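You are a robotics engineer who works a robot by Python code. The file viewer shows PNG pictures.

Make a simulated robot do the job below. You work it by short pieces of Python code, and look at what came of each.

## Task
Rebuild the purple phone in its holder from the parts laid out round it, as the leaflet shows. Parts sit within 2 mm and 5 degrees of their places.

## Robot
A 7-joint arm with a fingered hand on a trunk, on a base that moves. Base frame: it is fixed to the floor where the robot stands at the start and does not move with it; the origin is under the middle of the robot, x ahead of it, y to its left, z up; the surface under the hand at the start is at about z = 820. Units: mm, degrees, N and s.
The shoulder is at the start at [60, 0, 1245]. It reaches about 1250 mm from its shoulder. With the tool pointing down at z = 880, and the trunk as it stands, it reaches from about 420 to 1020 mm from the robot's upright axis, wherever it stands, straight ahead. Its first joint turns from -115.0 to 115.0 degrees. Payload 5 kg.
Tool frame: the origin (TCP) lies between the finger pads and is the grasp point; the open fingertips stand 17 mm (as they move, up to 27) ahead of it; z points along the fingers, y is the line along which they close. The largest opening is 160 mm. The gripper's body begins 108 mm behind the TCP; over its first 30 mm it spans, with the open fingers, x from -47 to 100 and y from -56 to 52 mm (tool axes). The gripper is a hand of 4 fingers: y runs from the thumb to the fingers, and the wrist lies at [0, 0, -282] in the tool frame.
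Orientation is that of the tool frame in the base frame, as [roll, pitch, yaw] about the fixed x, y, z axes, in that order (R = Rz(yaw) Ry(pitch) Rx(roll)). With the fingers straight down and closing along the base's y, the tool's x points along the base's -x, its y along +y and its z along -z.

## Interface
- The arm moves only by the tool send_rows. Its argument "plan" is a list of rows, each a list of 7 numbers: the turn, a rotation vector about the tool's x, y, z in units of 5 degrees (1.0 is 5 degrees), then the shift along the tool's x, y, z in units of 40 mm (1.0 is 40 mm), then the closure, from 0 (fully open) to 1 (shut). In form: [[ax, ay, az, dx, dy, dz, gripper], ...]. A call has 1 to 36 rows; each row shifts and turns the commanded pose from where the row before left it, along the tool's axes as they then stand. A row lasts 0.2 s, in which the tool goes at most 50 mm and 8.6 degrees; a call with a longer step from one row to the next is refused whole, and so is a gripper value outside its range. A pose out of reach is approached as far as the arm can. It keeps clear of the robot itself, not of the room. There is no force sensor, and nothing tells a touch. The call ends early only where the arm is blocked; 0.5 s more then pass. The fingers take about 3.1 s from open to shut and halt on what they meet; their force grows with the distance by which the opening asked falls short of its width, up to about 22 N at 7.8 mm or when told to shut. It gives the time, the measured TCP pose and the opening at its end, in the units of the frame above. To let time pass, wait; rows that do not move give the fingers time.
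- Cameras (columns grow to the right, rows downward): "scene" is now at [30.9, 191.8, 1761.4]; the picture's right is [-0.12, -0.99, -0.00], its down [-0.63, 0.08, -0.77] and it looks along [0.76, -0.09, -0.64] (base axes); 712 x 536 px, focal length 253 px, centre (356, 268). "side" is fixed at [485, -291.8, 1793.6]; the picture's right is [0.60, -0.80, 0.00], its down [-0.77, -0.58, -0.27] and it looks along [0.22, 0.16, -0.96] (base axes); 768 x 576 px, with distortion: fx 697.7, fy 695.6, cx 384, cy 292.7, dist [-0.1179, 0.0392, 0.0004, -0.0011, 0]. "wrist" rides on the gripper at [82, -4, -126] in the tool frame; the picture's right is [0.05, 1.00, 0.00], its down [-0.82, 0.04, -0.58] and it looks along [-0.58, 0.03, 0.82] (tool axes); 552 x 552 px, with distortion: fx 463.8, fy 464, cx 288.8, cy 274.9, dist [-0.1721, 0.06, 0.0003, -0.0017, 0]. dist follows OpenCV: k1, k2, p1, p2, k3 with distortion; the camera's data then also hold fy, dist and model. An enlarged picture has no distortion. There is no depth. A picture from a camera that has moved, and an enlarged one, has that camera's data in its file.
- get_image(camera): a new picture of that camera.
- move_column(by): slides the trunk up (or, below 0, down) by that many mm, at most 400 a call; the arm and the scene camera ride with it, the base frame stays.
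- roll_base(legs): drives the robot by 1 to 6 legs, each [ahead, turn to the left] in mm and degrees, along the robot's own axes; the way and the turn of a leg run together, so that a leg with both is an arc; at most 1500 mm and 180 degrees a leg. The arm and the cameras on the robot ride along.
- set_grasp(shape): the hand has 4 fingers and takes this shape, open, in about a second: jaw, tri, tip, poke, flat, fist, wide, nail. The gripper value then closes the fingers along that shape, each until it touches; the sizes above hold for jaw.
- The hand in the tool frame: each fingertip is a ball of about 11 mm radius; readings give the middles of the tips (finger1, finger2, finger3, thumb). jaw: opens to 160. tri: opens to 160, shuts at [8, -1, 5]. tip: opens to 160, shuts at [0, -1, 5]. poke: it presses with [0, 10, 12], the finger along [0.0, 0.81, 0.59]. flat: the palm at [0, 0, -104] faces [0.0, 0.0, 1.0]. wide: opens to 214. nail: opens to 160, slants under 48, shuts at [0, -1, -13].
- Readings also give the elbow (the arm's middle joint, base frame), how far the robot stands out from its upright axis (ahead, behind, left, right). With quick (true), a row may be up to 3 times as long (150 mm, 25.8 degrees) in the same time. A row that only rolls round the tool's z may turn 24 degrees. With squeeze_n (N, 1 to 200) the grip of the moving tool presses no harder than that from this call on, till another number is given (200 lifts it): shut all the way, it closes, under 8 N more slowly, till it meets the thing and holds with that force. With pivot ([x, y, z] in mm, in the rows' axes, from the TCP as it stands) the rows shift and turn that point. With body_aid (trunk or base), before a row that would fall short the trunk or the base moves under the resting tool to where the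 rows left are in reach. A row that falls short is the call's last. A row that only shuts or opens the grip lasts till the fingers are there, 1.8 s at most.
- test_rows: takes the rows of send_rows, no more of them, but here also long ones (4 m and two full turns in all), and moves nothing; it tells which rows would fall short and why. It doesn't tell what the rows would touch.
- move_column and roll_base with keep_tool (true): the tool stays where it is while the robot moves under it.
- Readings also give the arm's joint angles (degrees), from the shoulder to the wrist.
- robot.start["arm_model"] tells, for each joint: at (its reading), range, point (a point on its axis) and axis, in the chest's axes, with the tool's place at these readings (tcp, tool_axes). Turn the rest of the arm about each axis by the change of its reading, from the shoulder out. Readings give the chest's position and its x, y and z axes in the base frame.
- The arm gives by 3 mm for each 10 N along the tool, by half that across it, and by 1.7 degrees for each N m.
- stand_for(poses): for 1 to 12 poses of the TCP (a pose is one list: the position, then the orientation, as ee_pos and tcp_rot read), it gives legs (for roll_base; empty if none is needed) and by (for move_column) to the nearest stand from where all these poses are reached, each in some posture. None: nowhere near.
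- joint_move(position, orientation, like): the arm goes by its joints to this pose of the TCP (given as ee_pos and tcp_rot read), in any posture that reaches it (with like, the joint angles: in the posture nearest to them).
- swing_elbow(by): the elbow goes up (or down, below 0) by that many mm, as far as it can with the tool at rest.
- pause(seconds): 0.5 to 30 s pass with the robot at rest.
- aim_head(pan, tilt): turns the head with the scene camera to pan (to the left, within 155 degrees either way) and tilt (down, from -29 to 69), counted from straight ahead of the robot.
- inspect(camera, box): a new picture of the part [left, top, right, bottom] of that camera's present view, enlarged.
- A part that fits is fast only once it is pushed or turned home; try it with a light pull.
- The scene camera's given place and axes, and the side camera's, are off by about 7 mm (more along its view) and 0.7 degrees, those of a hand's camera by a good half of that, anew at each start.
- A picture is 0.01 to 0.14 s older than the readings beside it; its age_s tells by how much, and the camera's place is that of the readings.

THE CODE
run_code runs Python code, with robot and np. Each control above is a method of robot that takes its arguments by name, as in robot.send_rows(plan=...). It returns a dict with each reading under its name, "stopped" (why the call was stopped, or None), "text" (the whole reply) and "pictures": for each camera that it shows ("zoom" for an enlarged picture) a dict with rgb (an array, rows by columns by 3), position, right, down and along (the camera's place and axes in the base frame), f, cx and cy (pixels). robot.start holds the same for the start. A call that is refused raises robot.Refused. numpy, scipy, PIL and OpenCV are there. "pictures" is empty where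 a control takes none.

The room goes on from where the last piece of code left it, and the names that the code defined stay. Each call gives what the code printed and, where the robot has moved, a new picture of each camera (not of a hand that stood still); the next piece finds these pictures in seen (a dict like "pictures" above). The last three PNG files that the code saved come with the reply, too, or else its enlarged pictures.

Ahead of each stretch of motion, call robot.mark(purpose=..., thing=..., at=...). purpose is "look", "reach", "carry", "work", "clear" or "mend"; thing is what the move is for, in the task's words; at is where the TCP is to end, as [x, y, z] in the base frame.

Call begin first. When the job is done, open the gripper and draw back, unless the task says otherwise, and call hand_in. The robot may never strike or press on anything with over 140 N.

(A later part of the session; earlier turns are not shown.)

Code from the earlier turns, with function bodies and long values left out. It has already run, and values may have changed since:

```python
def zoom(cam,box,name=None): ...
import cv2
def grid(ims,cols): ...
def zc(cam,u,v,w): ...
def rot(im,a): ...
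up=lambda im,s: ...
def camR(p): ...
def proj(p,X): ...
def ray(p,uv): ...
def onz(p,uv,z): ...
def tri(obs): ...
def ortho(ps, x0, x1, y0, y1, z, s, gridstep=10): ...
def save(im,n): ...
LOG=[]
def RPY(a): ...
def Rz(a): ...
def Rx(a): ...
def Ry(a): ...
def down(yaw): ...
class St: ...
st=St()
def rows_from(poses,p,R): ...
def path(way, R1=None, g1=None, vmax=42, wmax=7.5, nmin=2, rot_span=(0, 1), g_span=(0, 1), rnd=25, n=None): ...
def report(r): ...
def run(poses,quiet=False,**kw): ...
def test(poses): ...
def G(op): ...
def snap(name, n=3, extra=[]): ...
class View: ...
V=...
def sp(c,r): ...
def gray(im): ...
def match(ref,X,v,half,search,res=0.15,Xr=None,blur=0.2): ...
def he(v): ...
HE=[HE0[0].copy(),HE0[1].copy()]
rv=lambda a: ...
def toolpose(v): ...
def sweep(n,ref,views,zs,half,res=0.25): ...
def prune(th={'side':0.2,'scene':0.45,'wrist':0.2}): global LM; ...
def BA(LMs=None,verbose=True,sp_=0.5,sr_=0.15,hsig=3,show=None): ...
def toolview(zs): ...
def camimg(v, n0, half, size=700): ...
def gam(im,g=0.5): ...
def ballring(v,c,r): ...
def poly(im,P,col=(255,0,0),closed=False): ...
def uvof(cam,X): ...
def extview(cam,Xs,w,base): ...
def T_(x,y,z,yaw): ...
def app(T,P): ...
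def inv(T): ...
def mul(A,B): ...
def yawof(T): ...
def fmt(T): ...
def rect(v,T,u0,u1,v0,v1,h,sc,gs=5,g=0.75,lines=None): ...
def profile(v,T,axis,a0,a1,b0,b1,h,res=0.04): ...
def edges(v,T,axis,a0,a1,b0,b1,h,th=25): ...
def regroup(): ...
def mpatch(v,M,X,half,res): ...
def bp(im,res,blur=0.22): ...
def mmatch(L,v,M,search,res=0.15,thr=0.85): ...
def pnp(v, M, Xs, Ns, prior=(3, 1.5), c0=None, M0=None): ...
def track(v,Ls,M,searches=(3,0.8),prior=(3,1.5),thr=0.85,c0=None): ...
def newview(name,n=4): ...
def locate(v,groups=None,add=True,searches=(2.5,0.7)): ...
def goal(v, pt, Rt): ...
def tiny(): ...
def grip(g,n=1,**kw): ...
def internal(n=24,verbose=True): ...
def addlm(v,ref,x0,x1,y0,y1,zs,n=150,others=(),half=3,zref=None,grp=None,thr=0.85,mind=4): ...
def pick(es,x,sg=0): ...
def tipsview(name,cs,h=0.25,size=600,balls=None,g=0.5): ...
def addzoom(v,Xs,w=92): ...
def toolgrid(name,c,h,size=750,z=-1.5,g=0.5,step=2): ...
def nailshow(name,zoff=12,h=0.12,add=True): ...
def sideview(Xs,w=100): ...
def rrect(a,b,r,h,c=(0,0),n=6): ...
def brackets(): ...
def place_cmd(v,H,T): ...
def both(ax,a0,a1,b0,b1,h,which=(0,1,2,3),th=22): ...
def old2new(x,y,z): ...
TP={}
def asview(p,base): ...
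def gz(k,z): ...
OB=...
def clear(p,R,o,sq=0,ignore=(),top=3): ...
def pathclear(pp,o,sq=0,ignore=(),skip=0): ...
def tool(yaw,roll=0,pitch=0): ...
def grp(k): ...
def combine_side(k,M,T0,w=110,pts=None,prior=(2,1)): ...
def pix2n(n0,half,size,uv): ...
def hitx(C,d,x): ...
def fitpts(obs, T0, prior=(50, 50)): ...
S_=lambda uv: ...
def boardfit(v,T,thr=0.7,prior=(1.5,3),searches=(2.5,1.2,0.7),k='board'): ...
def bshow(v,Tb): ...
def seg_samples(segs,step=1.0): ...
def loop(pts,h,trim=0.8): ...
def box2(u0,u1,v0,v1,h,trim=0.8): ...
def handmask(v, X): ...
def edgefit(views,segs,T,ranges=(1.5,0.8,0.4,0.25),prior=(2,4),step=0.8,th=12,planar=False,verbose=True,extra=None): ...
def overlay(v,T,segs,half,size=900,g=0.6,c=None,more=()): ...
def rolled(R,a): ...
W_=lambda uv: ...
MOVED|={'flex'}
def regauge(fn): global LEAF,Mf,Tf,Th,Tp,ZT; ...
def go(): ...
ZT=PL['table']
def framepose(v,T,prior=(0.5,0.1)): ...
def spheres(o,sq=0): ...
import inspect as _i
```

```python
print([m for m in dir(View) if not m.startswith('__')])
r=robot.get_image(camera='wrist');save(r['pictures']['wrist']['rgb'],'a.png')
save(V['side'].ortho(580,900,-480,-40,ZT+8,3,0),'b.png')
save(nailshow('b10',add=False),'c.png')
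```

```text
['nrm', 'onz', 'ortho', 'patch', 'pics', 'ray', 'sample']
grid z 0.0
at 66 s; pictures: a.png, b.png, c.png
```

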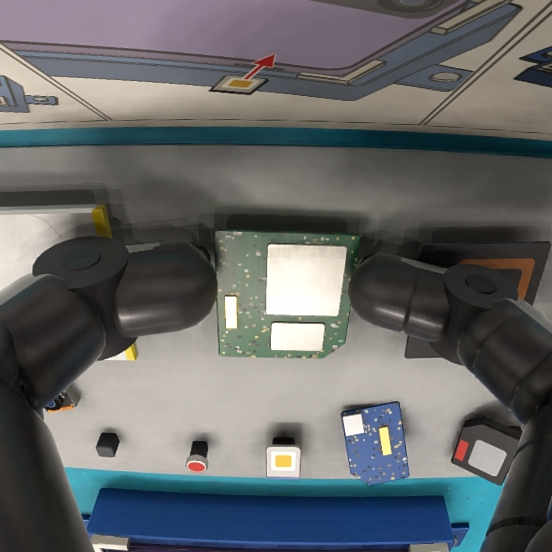

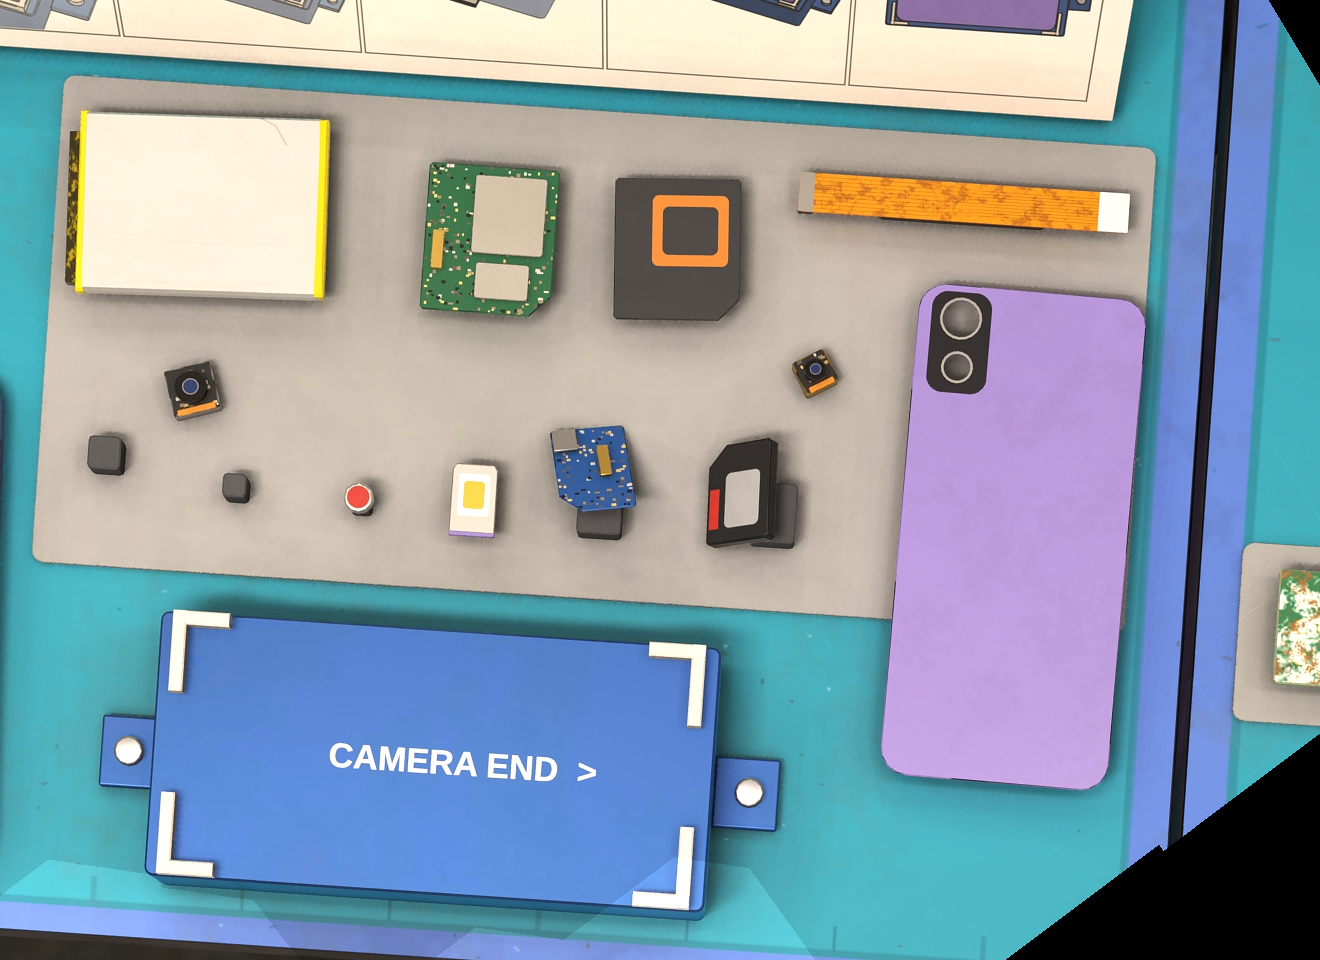

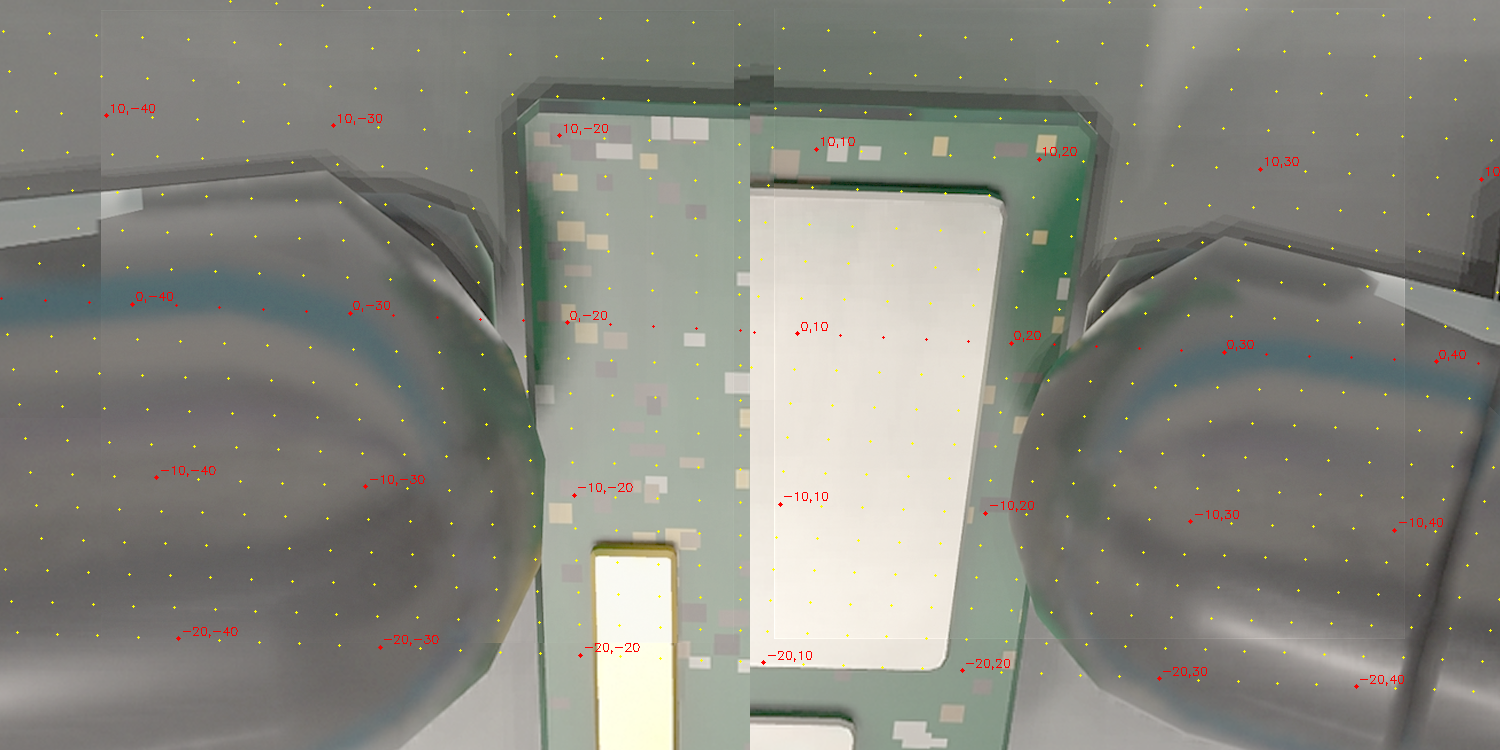

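```python
robot.mark(purpose='reach',thing='main board',at=[831.4,-204.2,826.0])
p0=st.p+[0,0,-0.8];R0=st.R.copy()
run([(p0,R0,st.g),(p0,R0,1.0),(p0,R0,1.0)],squeeze_n=5)
robot.mark(purpose='carry',thing='main board',at=[831.4,-204.2,846.0])
run([(p0+[0,0,4],R0,1.0),(p0+[0,0,12],R0,1.0),(p0+[0,0,20],R0,1.0)])
v=newview('b11');locate(v)
save(nailshow('b11'),'a.png')
```

```text
t 67.5 stop None pos [ 832.8 -205.6  827.3] d [ 0.41 -1.62  1.43] drot [-0.4   0.29  0.25] open 32.9 
 tips [[30.8, 109.0, -2.9], [-0.4, 25.6, -12.3], [-30.7, 111.2, -4.7], [0.1, -30.2, -14.8]] J [-0.1, 65.8, -25.1, 77.5, 35.1, 42.9, 58.3]
t 68.6 stop None pos [ 831.3 -203.9  845.6] d [-1.09  0.08 -0.27] drot [-0.02  0.05  0.16] open 25.8 
 tips [[30.3, 100.1, 2.1], [-0.2, 20.7, -13.3], [-30.2, 101.5, 2.0], [0.3, -25.1, -15.1]] J [-0.2, 64.3, -25.4, 78.2, 34.8, 43.9, 58.3]
  n=31 good=29 med=0.034 sd [0.03 0.03 0.05 0.02 0.02 0.02]
  b11 tool [ 831.75 -204.05  844.61] | -meas [ 0.45 -0.15 -0.99] [-0.05  0.1   0.05] | -cmd [-0.65 -0.07 -1.26] [-0.07  0.15  0.2 ]
grid z -1.0
at 70 s; pictures: scene, wrist, side, a.png
```

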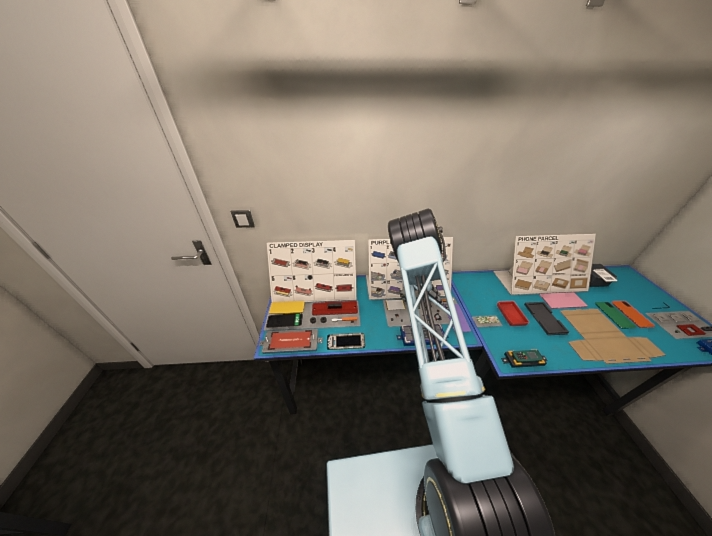

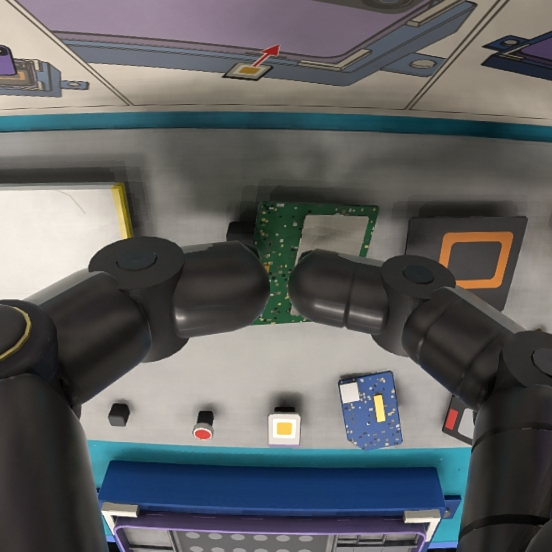

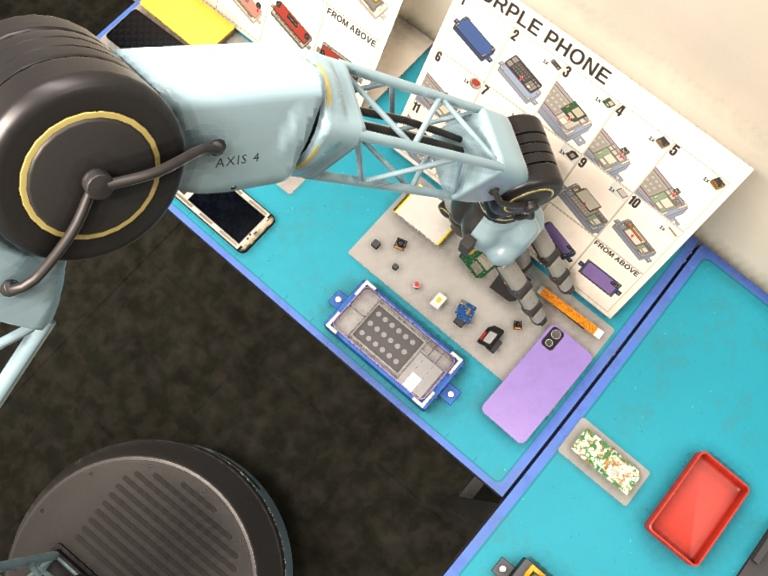

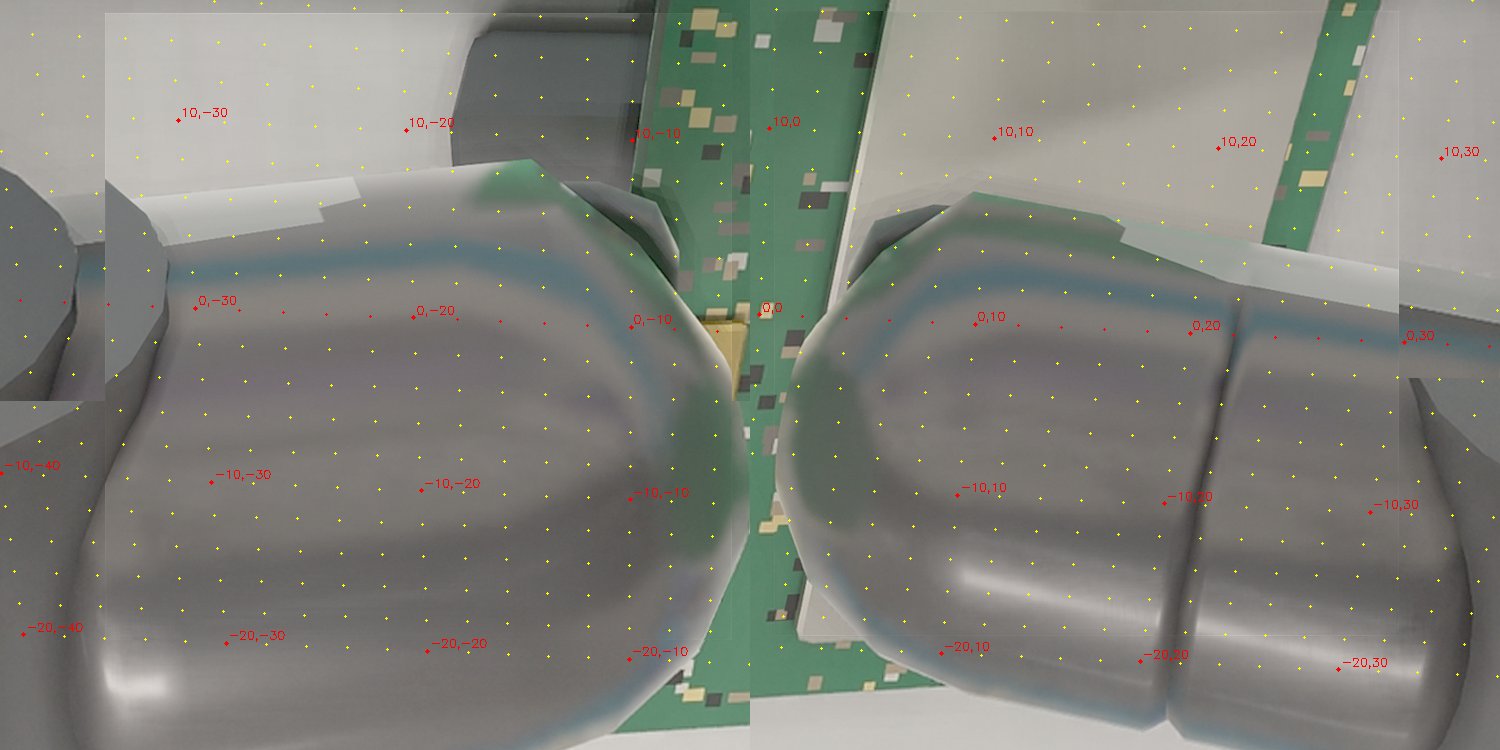

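```python
def nailzoom(name,side,h=0.055,size=700,g=0.55):
    v=V[name];tp=np.array(v.info['tips']);tv=toolview(v.zs)
    c=tp[1]+[3,-4,10] if side=='f' else tp[3]+[3,6,12]
    im,f=camimg(tv,tv.nrm(c),h,size);im=gam(im,g);cv2.putText(im,name+' '+str(tp[1] if side=='f' else tp[3]),(5,20),0,0.5,(255,0,0),1);return im
for k in V:
    if V[k].kind=='wrist' and k[0] in 'nb': print(k,len(V[k].zs),V[k].info['opening'],V[k].info['tips'][1],V[k].info['tips'][3],round(toolpose(V[k])[0][2]-ZT,1))
save(np.vstack([np.hstack([nailzoom(k,'t'),nailzoom(k,'f')]) for k in ('b10','b11')]),'a.png')
s=sideview([[820,-210,828]],60);save(s.ortho(780,860,-260,-170,ZT+6,10),'b.png')
```

```text
n1 18 38.3 [  0.4  29.1 -12.3] [ -0.2 -31.7 -14.3] 51.9
n2 18 71.5 [-0.1 47.3  5.8] [ -0.5 -48.3   4.3] 51.9
n3 18 60.4 [-0.5 35.6 -3.1] [  0.1 -40.6  -4.2] 51.9
n4 18 61.5 [ 0.2 40.8 -0.6] [ -0.2 -43.1  -3. ] 23.7
n5 18 57.8 [-0.2 40.1 -4. ] [  0.5 -41.6  -5.8] 18.7
n6 18 57.8 [-0.2 40.1 -4. ] [  0.5 -41.6  -5.8] 15.8
n7 18 57.1 [ 0.  40.8 -2.8] [  0.4 -40.7  -7.6] 15.4
n8 18 57.9 [ 0.  38.4 -3.6] [ -0.5 -40.6  -7.5] 21.9
n9 16 58.0 [ 0.  38.4 -3.6] [ -0.5 -40.6  -7.5] 49.6
n10 16 58.0 [ 0.  38.4 -3.6] [ -0.5 -40.6  -7.5] 45.1
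n11 16 58.0 [ 0.  38.4 -3.6] [ -0.5 -42.3  -6.4] 41.2
b1 18 38.8 [  0.   30.  -11.7] [ -0.1 -31.5 -13.9] 22.9
b2 18 38.9 [  0.   30.  -11.7] [ -0.1 -31.5 -13.9] 8.0
b3 18 24.1 [ -0.3  21.4 -11.7] [ -0.3 -24.2 -14.4] 22.7
b4 17 24.1 [ -0.3  21.4 -11.7] [ -0.3 -24.2 -14.4] 22.8
b5 16 0.0 [  0.5   6.6 -11.8] [ -0.3 -12.7 -12.5] 15.3
b6 16 0.0 [  0.5   6.6 -11.8] [ -0.3 -12.7 -12.5] 15.1
b7 17 0.0 [  0.5   6.6 -11.8] [ -0.1 -12.9 -14.4] 27.3
b8 16 0.0 [  0.5   6.6 -11.8] [ -0.1 -12.9 -14.4] 27.4
b9 18 38.0 [  0.4  28.9 -11.8] [  0.1 -32.  -14. ] 8.2
b10 18 38.0 [  0.4  28.9 -11.8] [  0.1 -32.  -14. ] 6.6
b11 18 25.8 [ -0.2  20.7 -13.3] [  0.3 -25.1 -15.1] 24.3
at 70 s; pictures: a.png, b.png
```

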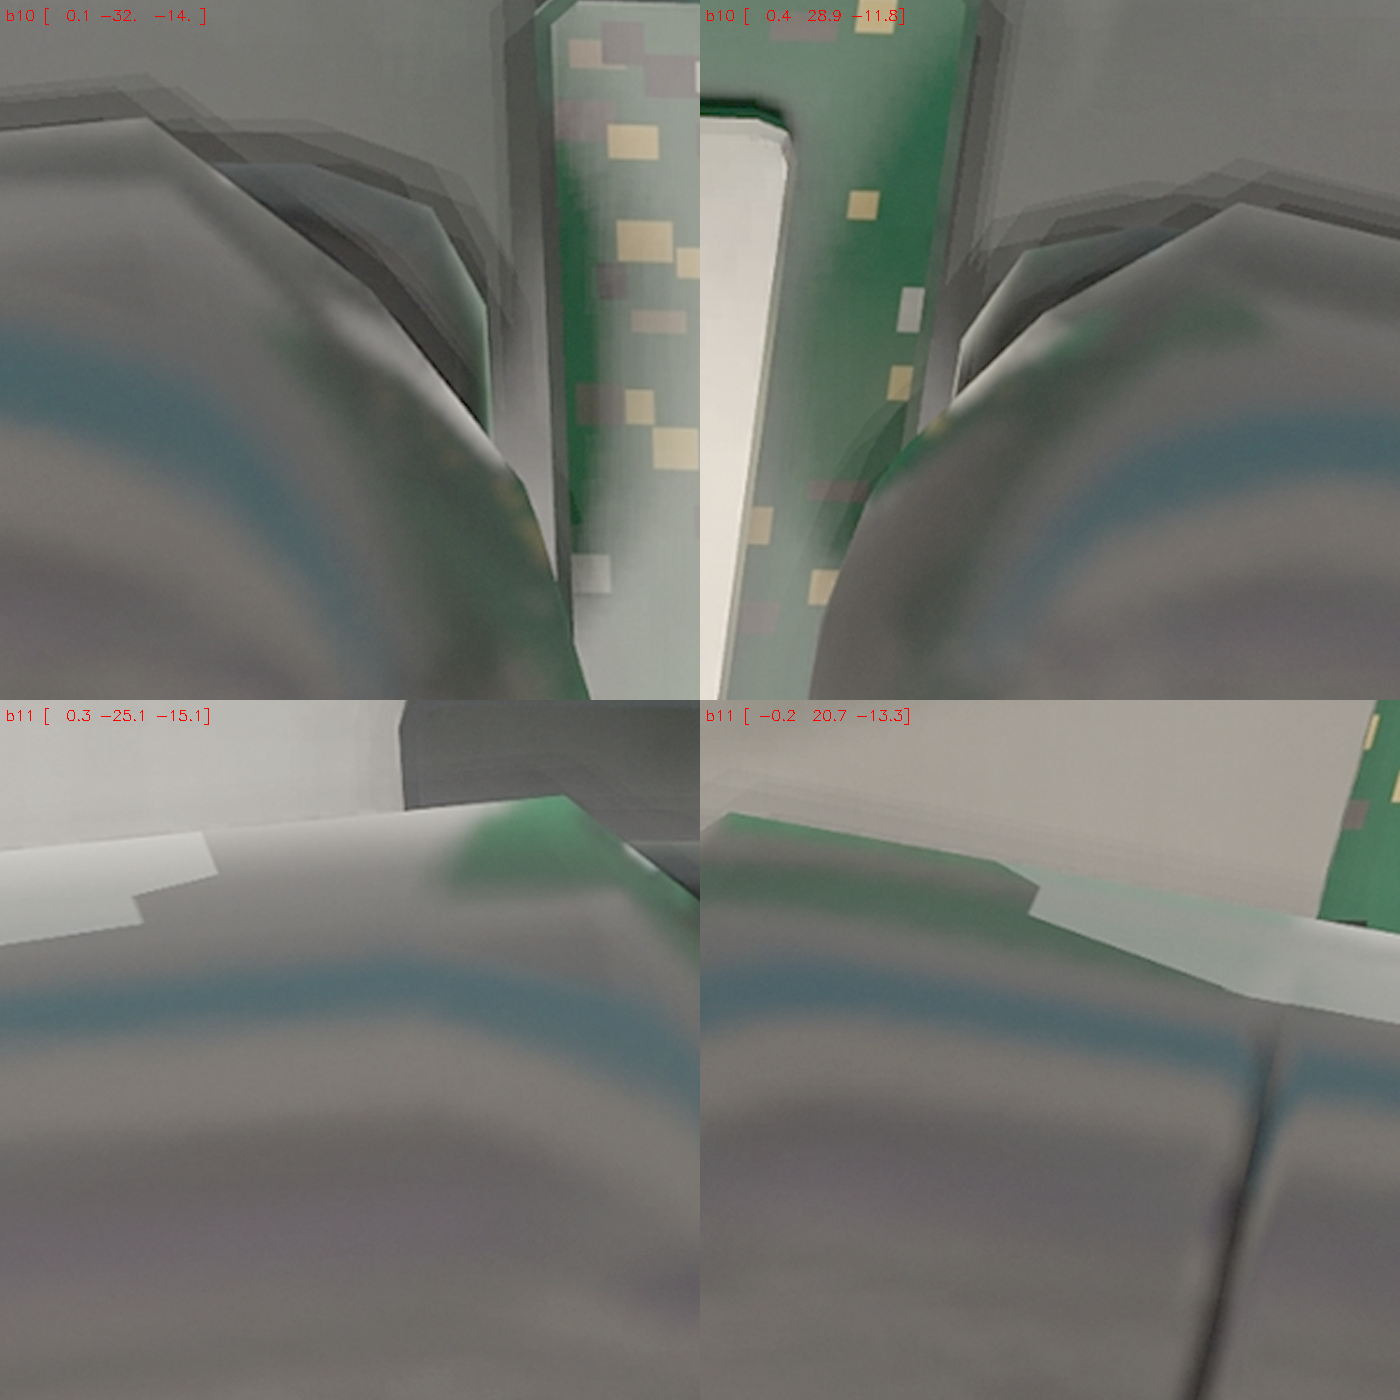

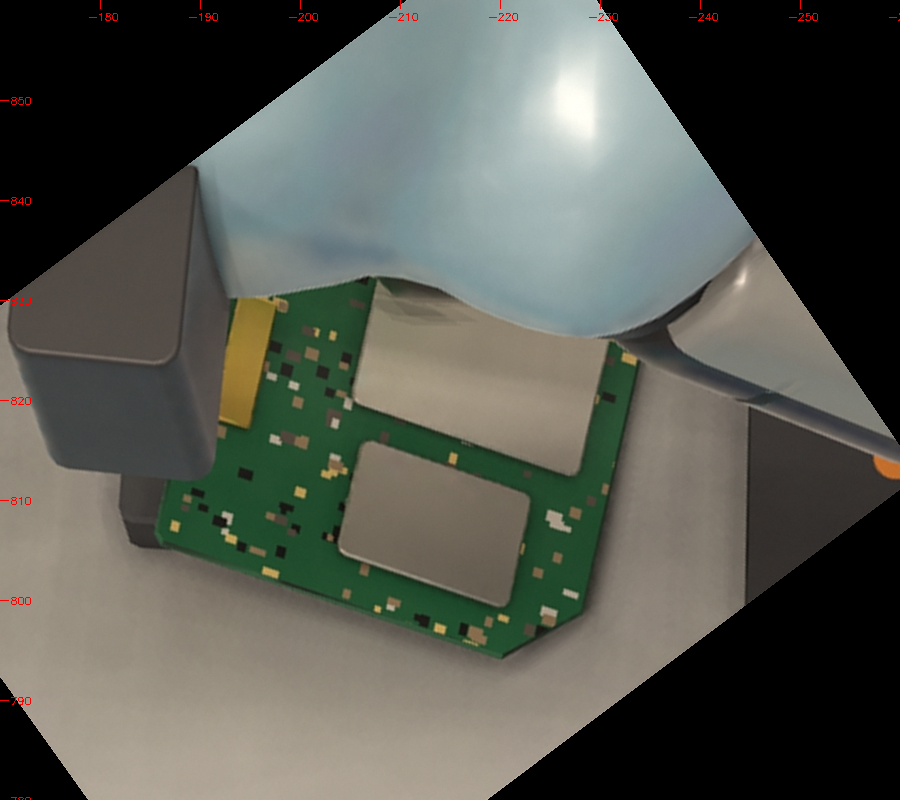

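```python
v=V['b11']
ims=[V[k].ortho(785,860,-250,-165,ZT+9.9,8) for k in ('b11','b3','b7')]
ims.append(s.ortho(785,860,-250,-165,ZT+9.9,8))
save(gam(np.vstack([np.hstack(ims[:2]),np.hstack(ims[2:])]),0.7),'a.png')
print(st.last['fingertips'],st.last['opening'])
r=robot.get_image(camera='wrist');print({k:r[k] for k in r if k not in('pictures','text')})
```

```text
[[30.3, 100.1, 2.1], [-0.2, 20.7, -13.3], [-30.2, 101.5, 2.0], [0.3, -25.1, -15.1]] 25.8
{'stopped': None, 'taken': ''}
at 70 s; pictures: a.png
```

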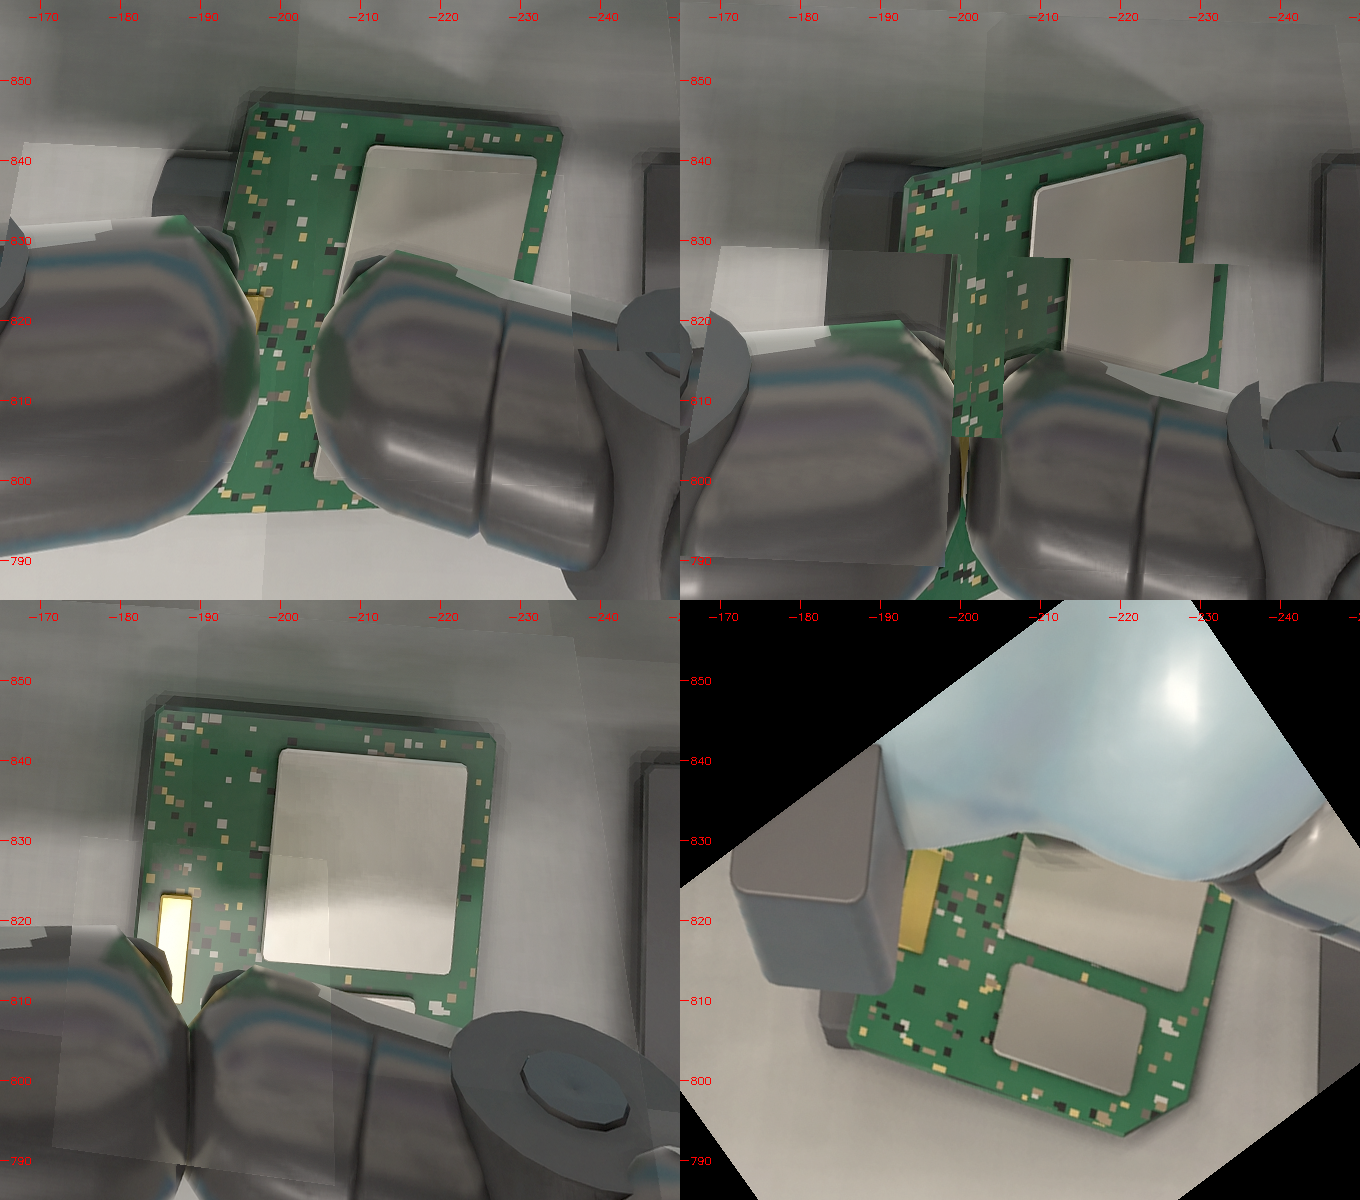

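```python
def nailzoom2(name,side,h=0.14,size=480,g=0.5):
    v=V[name];tp=np.array(v.info['tips']);tv=toolview(v.zs)
    c=tp[1]+[0,0,4] if side=='f' else tp[3]+[0,0,4]
    im,f=camimg(tv,tv.nrm(c),h,size);im=gam(im,g);cv2.putText(im,name+' '+str(tp[1] if side=='f' else tp[3]),(5,20),0,0.5,(255,0,0),1);return im
ks=['n2','n4','n3','n1']
save(np.vstack([np.hstack([nailzoom2(k,sd_) for k in ks]) for sd_ in 'tf']),'a.png')
ks=['n5','n8','b1','b8']
save(np.vstack([np.hstack([nailzoom2(k,sd_) for k in ks]) for sd_ in 'tf']),'b.png')
print(HE)
```

```text
[array([  81.29434116,   -2.5059421 , -120.46052442]), array([[ 0.05031653, -0.81528552, -0.57686893],
       [ 0.99872886,  0.04280058,  0.02662281],
       [ 0.00298514, -0.57747521,  0.81640276]])]
at 70 s; pictures: a.png, b.png
```

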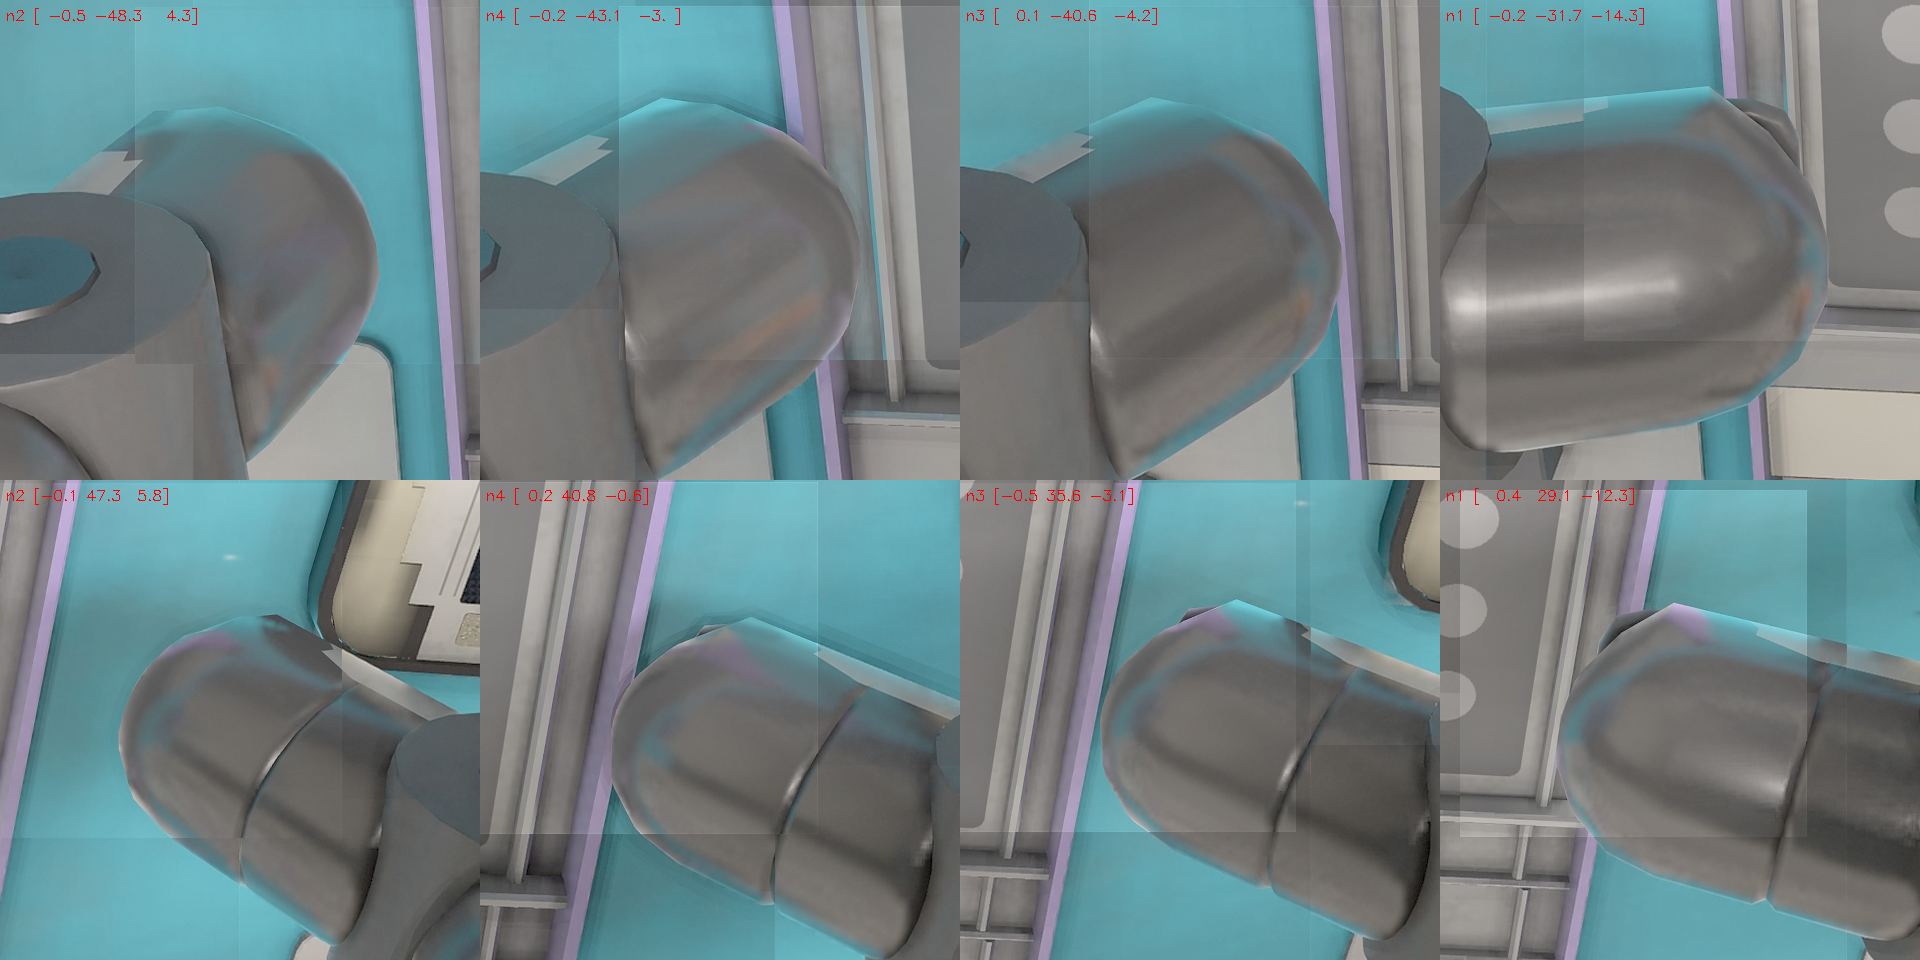

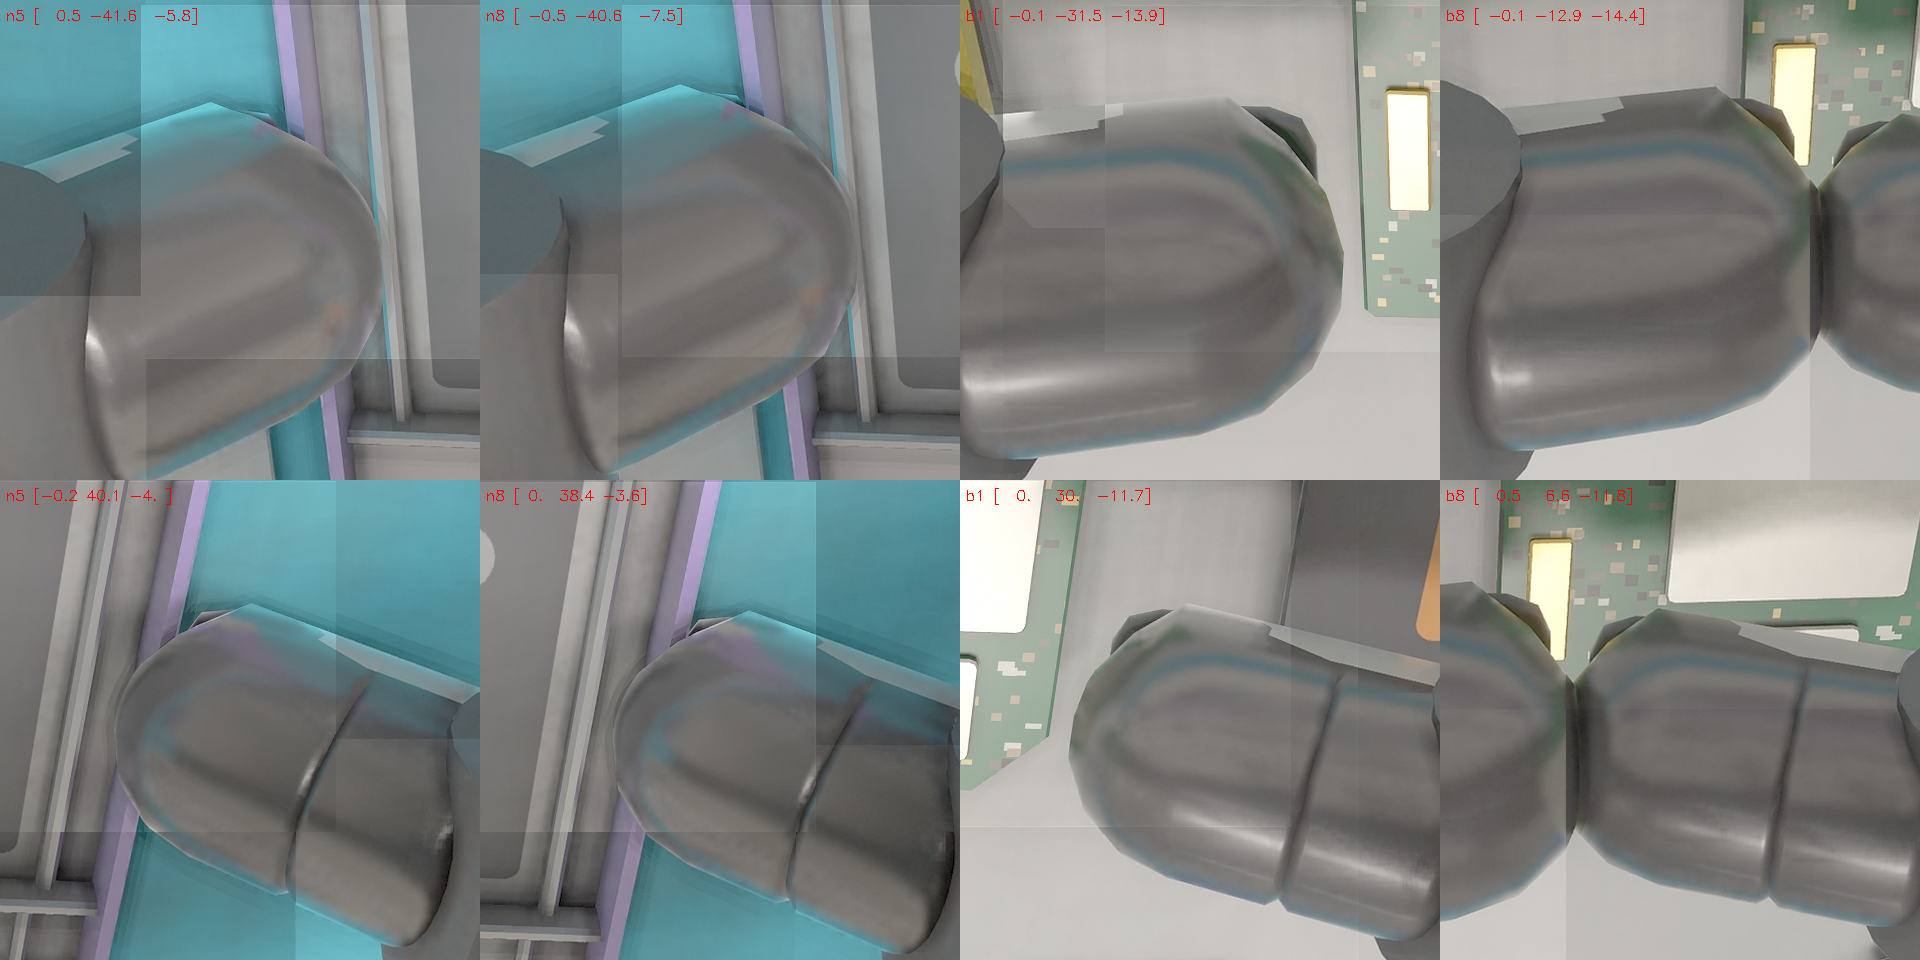

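```python
NZ={}
def nz(name,side,h=0.075,size=640,g=0.5):
    v=V[name];tp=np.array(v.info['tips']);tv=toolview(v.zs)
    c=tp[1]+[9,2,6] if side=='f' else tp[3]+[10,-1,7]
    n0=tv.nrm(c);im,f=camimg(tv,n0,h,size);im=gam(im,g);NZ[name,side]=(n0,h,size)
    for q in range(0,size,40):
        cv2.line(im,(q,size-6),(q,size),(255,0,0),1);cv2.line(im,(0,q),(6,q),(255,0,0),1)
    cv2.putText(im,name+' '+str(tp[1] if side=='f' else tp[3]),(5,20),0,0.5,(255,0,0),1);return im
ks=['n2','n4','n5','n8','b1','b8']
ims=[nz(k,'f') for k in ks]
save(np.vstack([np.hstack(ims[:3]),np.hstack(ims[3:])]),'a.png')
ims=[nz(k,'t') for k in ks]
save(np.vstack([np.hstack(ims[:3]),np.hstack(ims[3:])]),'b.png')
for i,L in enumerate(LOG):
    r=L[3];print(i,r['t'],np.round(L[0],1),round(160*(1-L[2]),1),'d',np.round(np.array(r['ee_pos'])-L[0],1),r['opening'],r['fingertips'][1],r['fingertips'][3],r['fingertips'][0])
```

```text
0 3.3 [ 610. -220.  985.] 160.0 d [ 0.  -0.8  0.3] 160.1 [-0.2, 90.3, 5.5] [-0.3, -91.7, 4.1] [30.1, 89.4, 6.3]
1 5.8 [680.   2. 890.] 110.0 d [0.6 0.8 1.6] 112.3 [0.7, 65.8, 6.4] [0.0, -68.3, 4.2] [30.1, 65.4, 6.2]
2 7.5 [693.9   1.5 843.3] 82.0 d [0.9 0.3 1.4] 77.7 [0.0, 48.7, 6.0] [0.5, -51.1, 3.6] [30.2, 49.4, 6.3]
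3 8.2 [693.9   1.5 839.8] 82.0 d [-0.3  0.5  2.5] 81.4 [0.4, 50.9, 6.3] [0.3, -52.9, 4.8] [29.5, 51.1, 6.3]
4 9.9 [693.9   1.5 840.6] 0.0 d [ 0.7 -0.5  2.8] 63.9 [-1.1, 42.4, 6.2] [-0.5, -43.4, 4.6] [30.9, 41.9, 6.1]
5 11.5 [693.9   1.7 835.4] 84.0 d [ 0.9 -0.5  3.1] 83.4 [0.3, 51.6, 6.5] [0.2, -55.2, 4.4] [30.3, 53.1, 5.8]
6 13.0 [694.1   2.1 835.7] 0.0 d [ 0.2 -1.6  3.5] 71.7 [0.1, 41.9, 7.0] [-0.9, -53.0, 4.4] [30.1, 41.8, 6.3]
7 18.4 [ 646.1 -186.5  878.4] 0.0 d [0.5 0.1 0.2] 0.1 [-0.2, 10.0, 6.5] [0.1, -8.1, 2.7] [29.5, 4.8, 3.8]
8 23.0 [694.6   0.6 838.3] 85.0 d [-1.2 -0.1 -0.3] 84.9 [-0.1, 53.8, 6.1] [-0.2, -54.9, 4.0] [30.2, 52.3, 6.0]
9 24.3 [694.6   0.4 837.4] 0.0 d [-1.2  0.4  0.7] 72.9 [0.3, 45.5, 7.0] [0.6, -51.4, 4.9] [29.0, 44.7, 6.1]
10 25.2 [694.6   0.4 843.4] 0.0 d [ 0.3 -0.7  0.8] 65.2 [-0.8, 43.2, 8.2] [-0.8, -46.2, 4.8] [30.3, 43.0, 5.9]
11 27.6 [675.   0. 872.] 84.0 d [-0.8  1.   1.3] 84.0 [-0.3, 51.7, 7.0] [-0.2, -54.7, 4.8] [29.4, 51.4, 6.3]
12 32.0 [675.   0. 872.] 38.0 d [-0.6  1.   1.1] 38.3 [0.4, 29.1, -12.3] [-0.2, -31.7, -14.3] [30.4, 125.7, -14.6]
13 33.5 [675.   0. 872.] 72.0 d [-0.6  1.   1.1] 71.5 [-0.1, 47.3, 5.8] [-0.5, -48.3, 4.3] [30.4, 125.7, -14.6]
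14 34.8 [675.   0. 872.] 58.0 d [-0.6  1.   1.1] 60.4 [-0.5, 35.6, -3.1] [0.1, -40.6, -4.2] [29.3, 118.9, -9.3]
15 36.3 [696.8  -0.2 844.3] 62.0 d [ 1.2  0.1 -0.6] 61.5 [0.2, 40.8, -0.6] [-0.2, -43.1, -3.0] [30.3, 125.1, -15.0]
16 37.4 [696.8  -0.7 839.8] 58.5 d [-0.1  1.6 -1.5] 57.8 [-0.2, 40.1, -4.0] [0.5, -41.6, -5.8] [29.8, 124.2, -15.9]
17 38.3 [696.8  -0.7 835.6] 58.5 d [0.9 0.  0.6] 57.8 [-0.2, 40.1, -4.0] [0.5, -41.6, -5.8] [29.8, 124.2, -15.9]
18 39.0 [696.8  -0.7 835.6] 0.0 d [1.  0.2 0.3] 57.1 [0.0, 40.8, -2.8] [0.4, -40.7, -7.6] [30.0, 122.4, -13.0]
19 39.9 [696.8  -0.7 841.6] 0.0 d [ 0.1 -0.6 -0.5] 57.9 [0.0, 38.4, -3.6] [-0.5, -40.6, -7.5] [29.7, 101.0, 1.9]
20 45.2 [ 644.7 -188.   870.8] 0.0 d [ 0.8 -1.  -0. ] 58.0 [0.0, 38.4, -3.6] [-0.5, -40.6, -7.5] [30.3, 95.8, 4.5]
21 46.2 [ 644.6 -188.4  865.7] 0 d [-0.2  0.  -1.4] 58.0 [0.0, 38.4, -3.6] [-0.5, -40.6, -7.5] [30.3, 95.8, 4.5]
22 47.0 [ 644.9 -188.1  859.7] 0 d [-0.5  0.3  1.7] 58.0 [0.0, 38.4, -3.6] [-0.5, -42.3, -6.4] [30.3, 95.8, 4.5]
23 48.3 [ 644.9 -188.1  860.9] 0.0 d [-0.1  0.5  1.1] 57.4 [-0.5, 39.7, -3.3] [-0.5, -42.3, -6.4] [29.8, 111.3, -4.9]
24 49.4 [ 644.9 -188.1  861.2] 63.0 d [0.5 0.3 2.5] 61.8 [0.4, 41.5, -0.4] [0.0, -41.2, -4.3] [29.8, 111.3, -4.9]
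25 54.2 [ 819.2 -203.   843.8] 37.5 d [-1.  -0.6 -1.9] 38.8 [0.0, 30.0, -11.7] [-0.1, -31.5, -13.9] [29.5, 124.3, -14.3]
26 55.3 [ 818.9 -203.1  828.1] 37.5 d [0.8 0.8 0.8] 38.9 [0.0, 30.0, -11.7] [-0.1, -31.5, -13.9] [29.5, 124.3, -14.3]
27 58.3 [ 818.9 -203.5  843.6] 0.0 d [-0.  -1.   0.1] 24.1 [-0.3, 21.4, -11.7] [-0.3, -24.2, -14.4] [29.6, 120.0, -10.5]
28 60.5 [ 819.2 -199.7  836.3] 0.0 d [ 0.5 -1.2 -0.6] 0.0 [0.5, 6.6, -11.8] [-0.3, -12.7, -12.5] [30.1, 110.5, -4.0]
29 61.5 [ 819.6 -193.7  835.7] 0.0 d [-0.4  1.1 -0.5] 0.0 [0.5, 6.6, -11.8] [-0.3, -12.7, -12.5] [30.7, 111.8, -3.9]
30 63.0 [ 820.  -188.7  848.7] 0.0 d [ 0.4 -1.4 -1.4] 0.0 [0.5, 6.6, -11.8] [-0.1, -12.9, -14.4] [30.7, 111.8, -3.9]
31 65.2 [ 832.3 -204.7  829.1] 38.5 d [ 0.9 -1.1 -1.5] 38.0 [0.4, 28.9, -11.8] [0.1, -32.0, -14.0] [29.2, 124.1, -14.0]
32 66.0 [ 832.4 -204.   826.7] 38.5 d [-0.2 -0.5  0.3] 38.0 [0.4, 28.9, -11.8] [0.1, -32.0, -14.0] [29.2, 124.1, -14.0]
33 67.5 [ 832.4 -204.   825.9] 0.0 d [ 0.4 -1.6  1.4] 32.9 [-0.4, 25.6, -12.3] [0.1, -30.2, -14.8] [30.8, 109.0, -2.9]
34 68.6 [ 832.4 -204.   845.9] 0.0 d [-1.1  0.1 -0.3] 25.8 [-0.2, 20.7, -13.3] [0.3, -25.1, -15.1] [30.3, 100.1, 2.1]
at 70 s; pictures: a.png, b.png
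```

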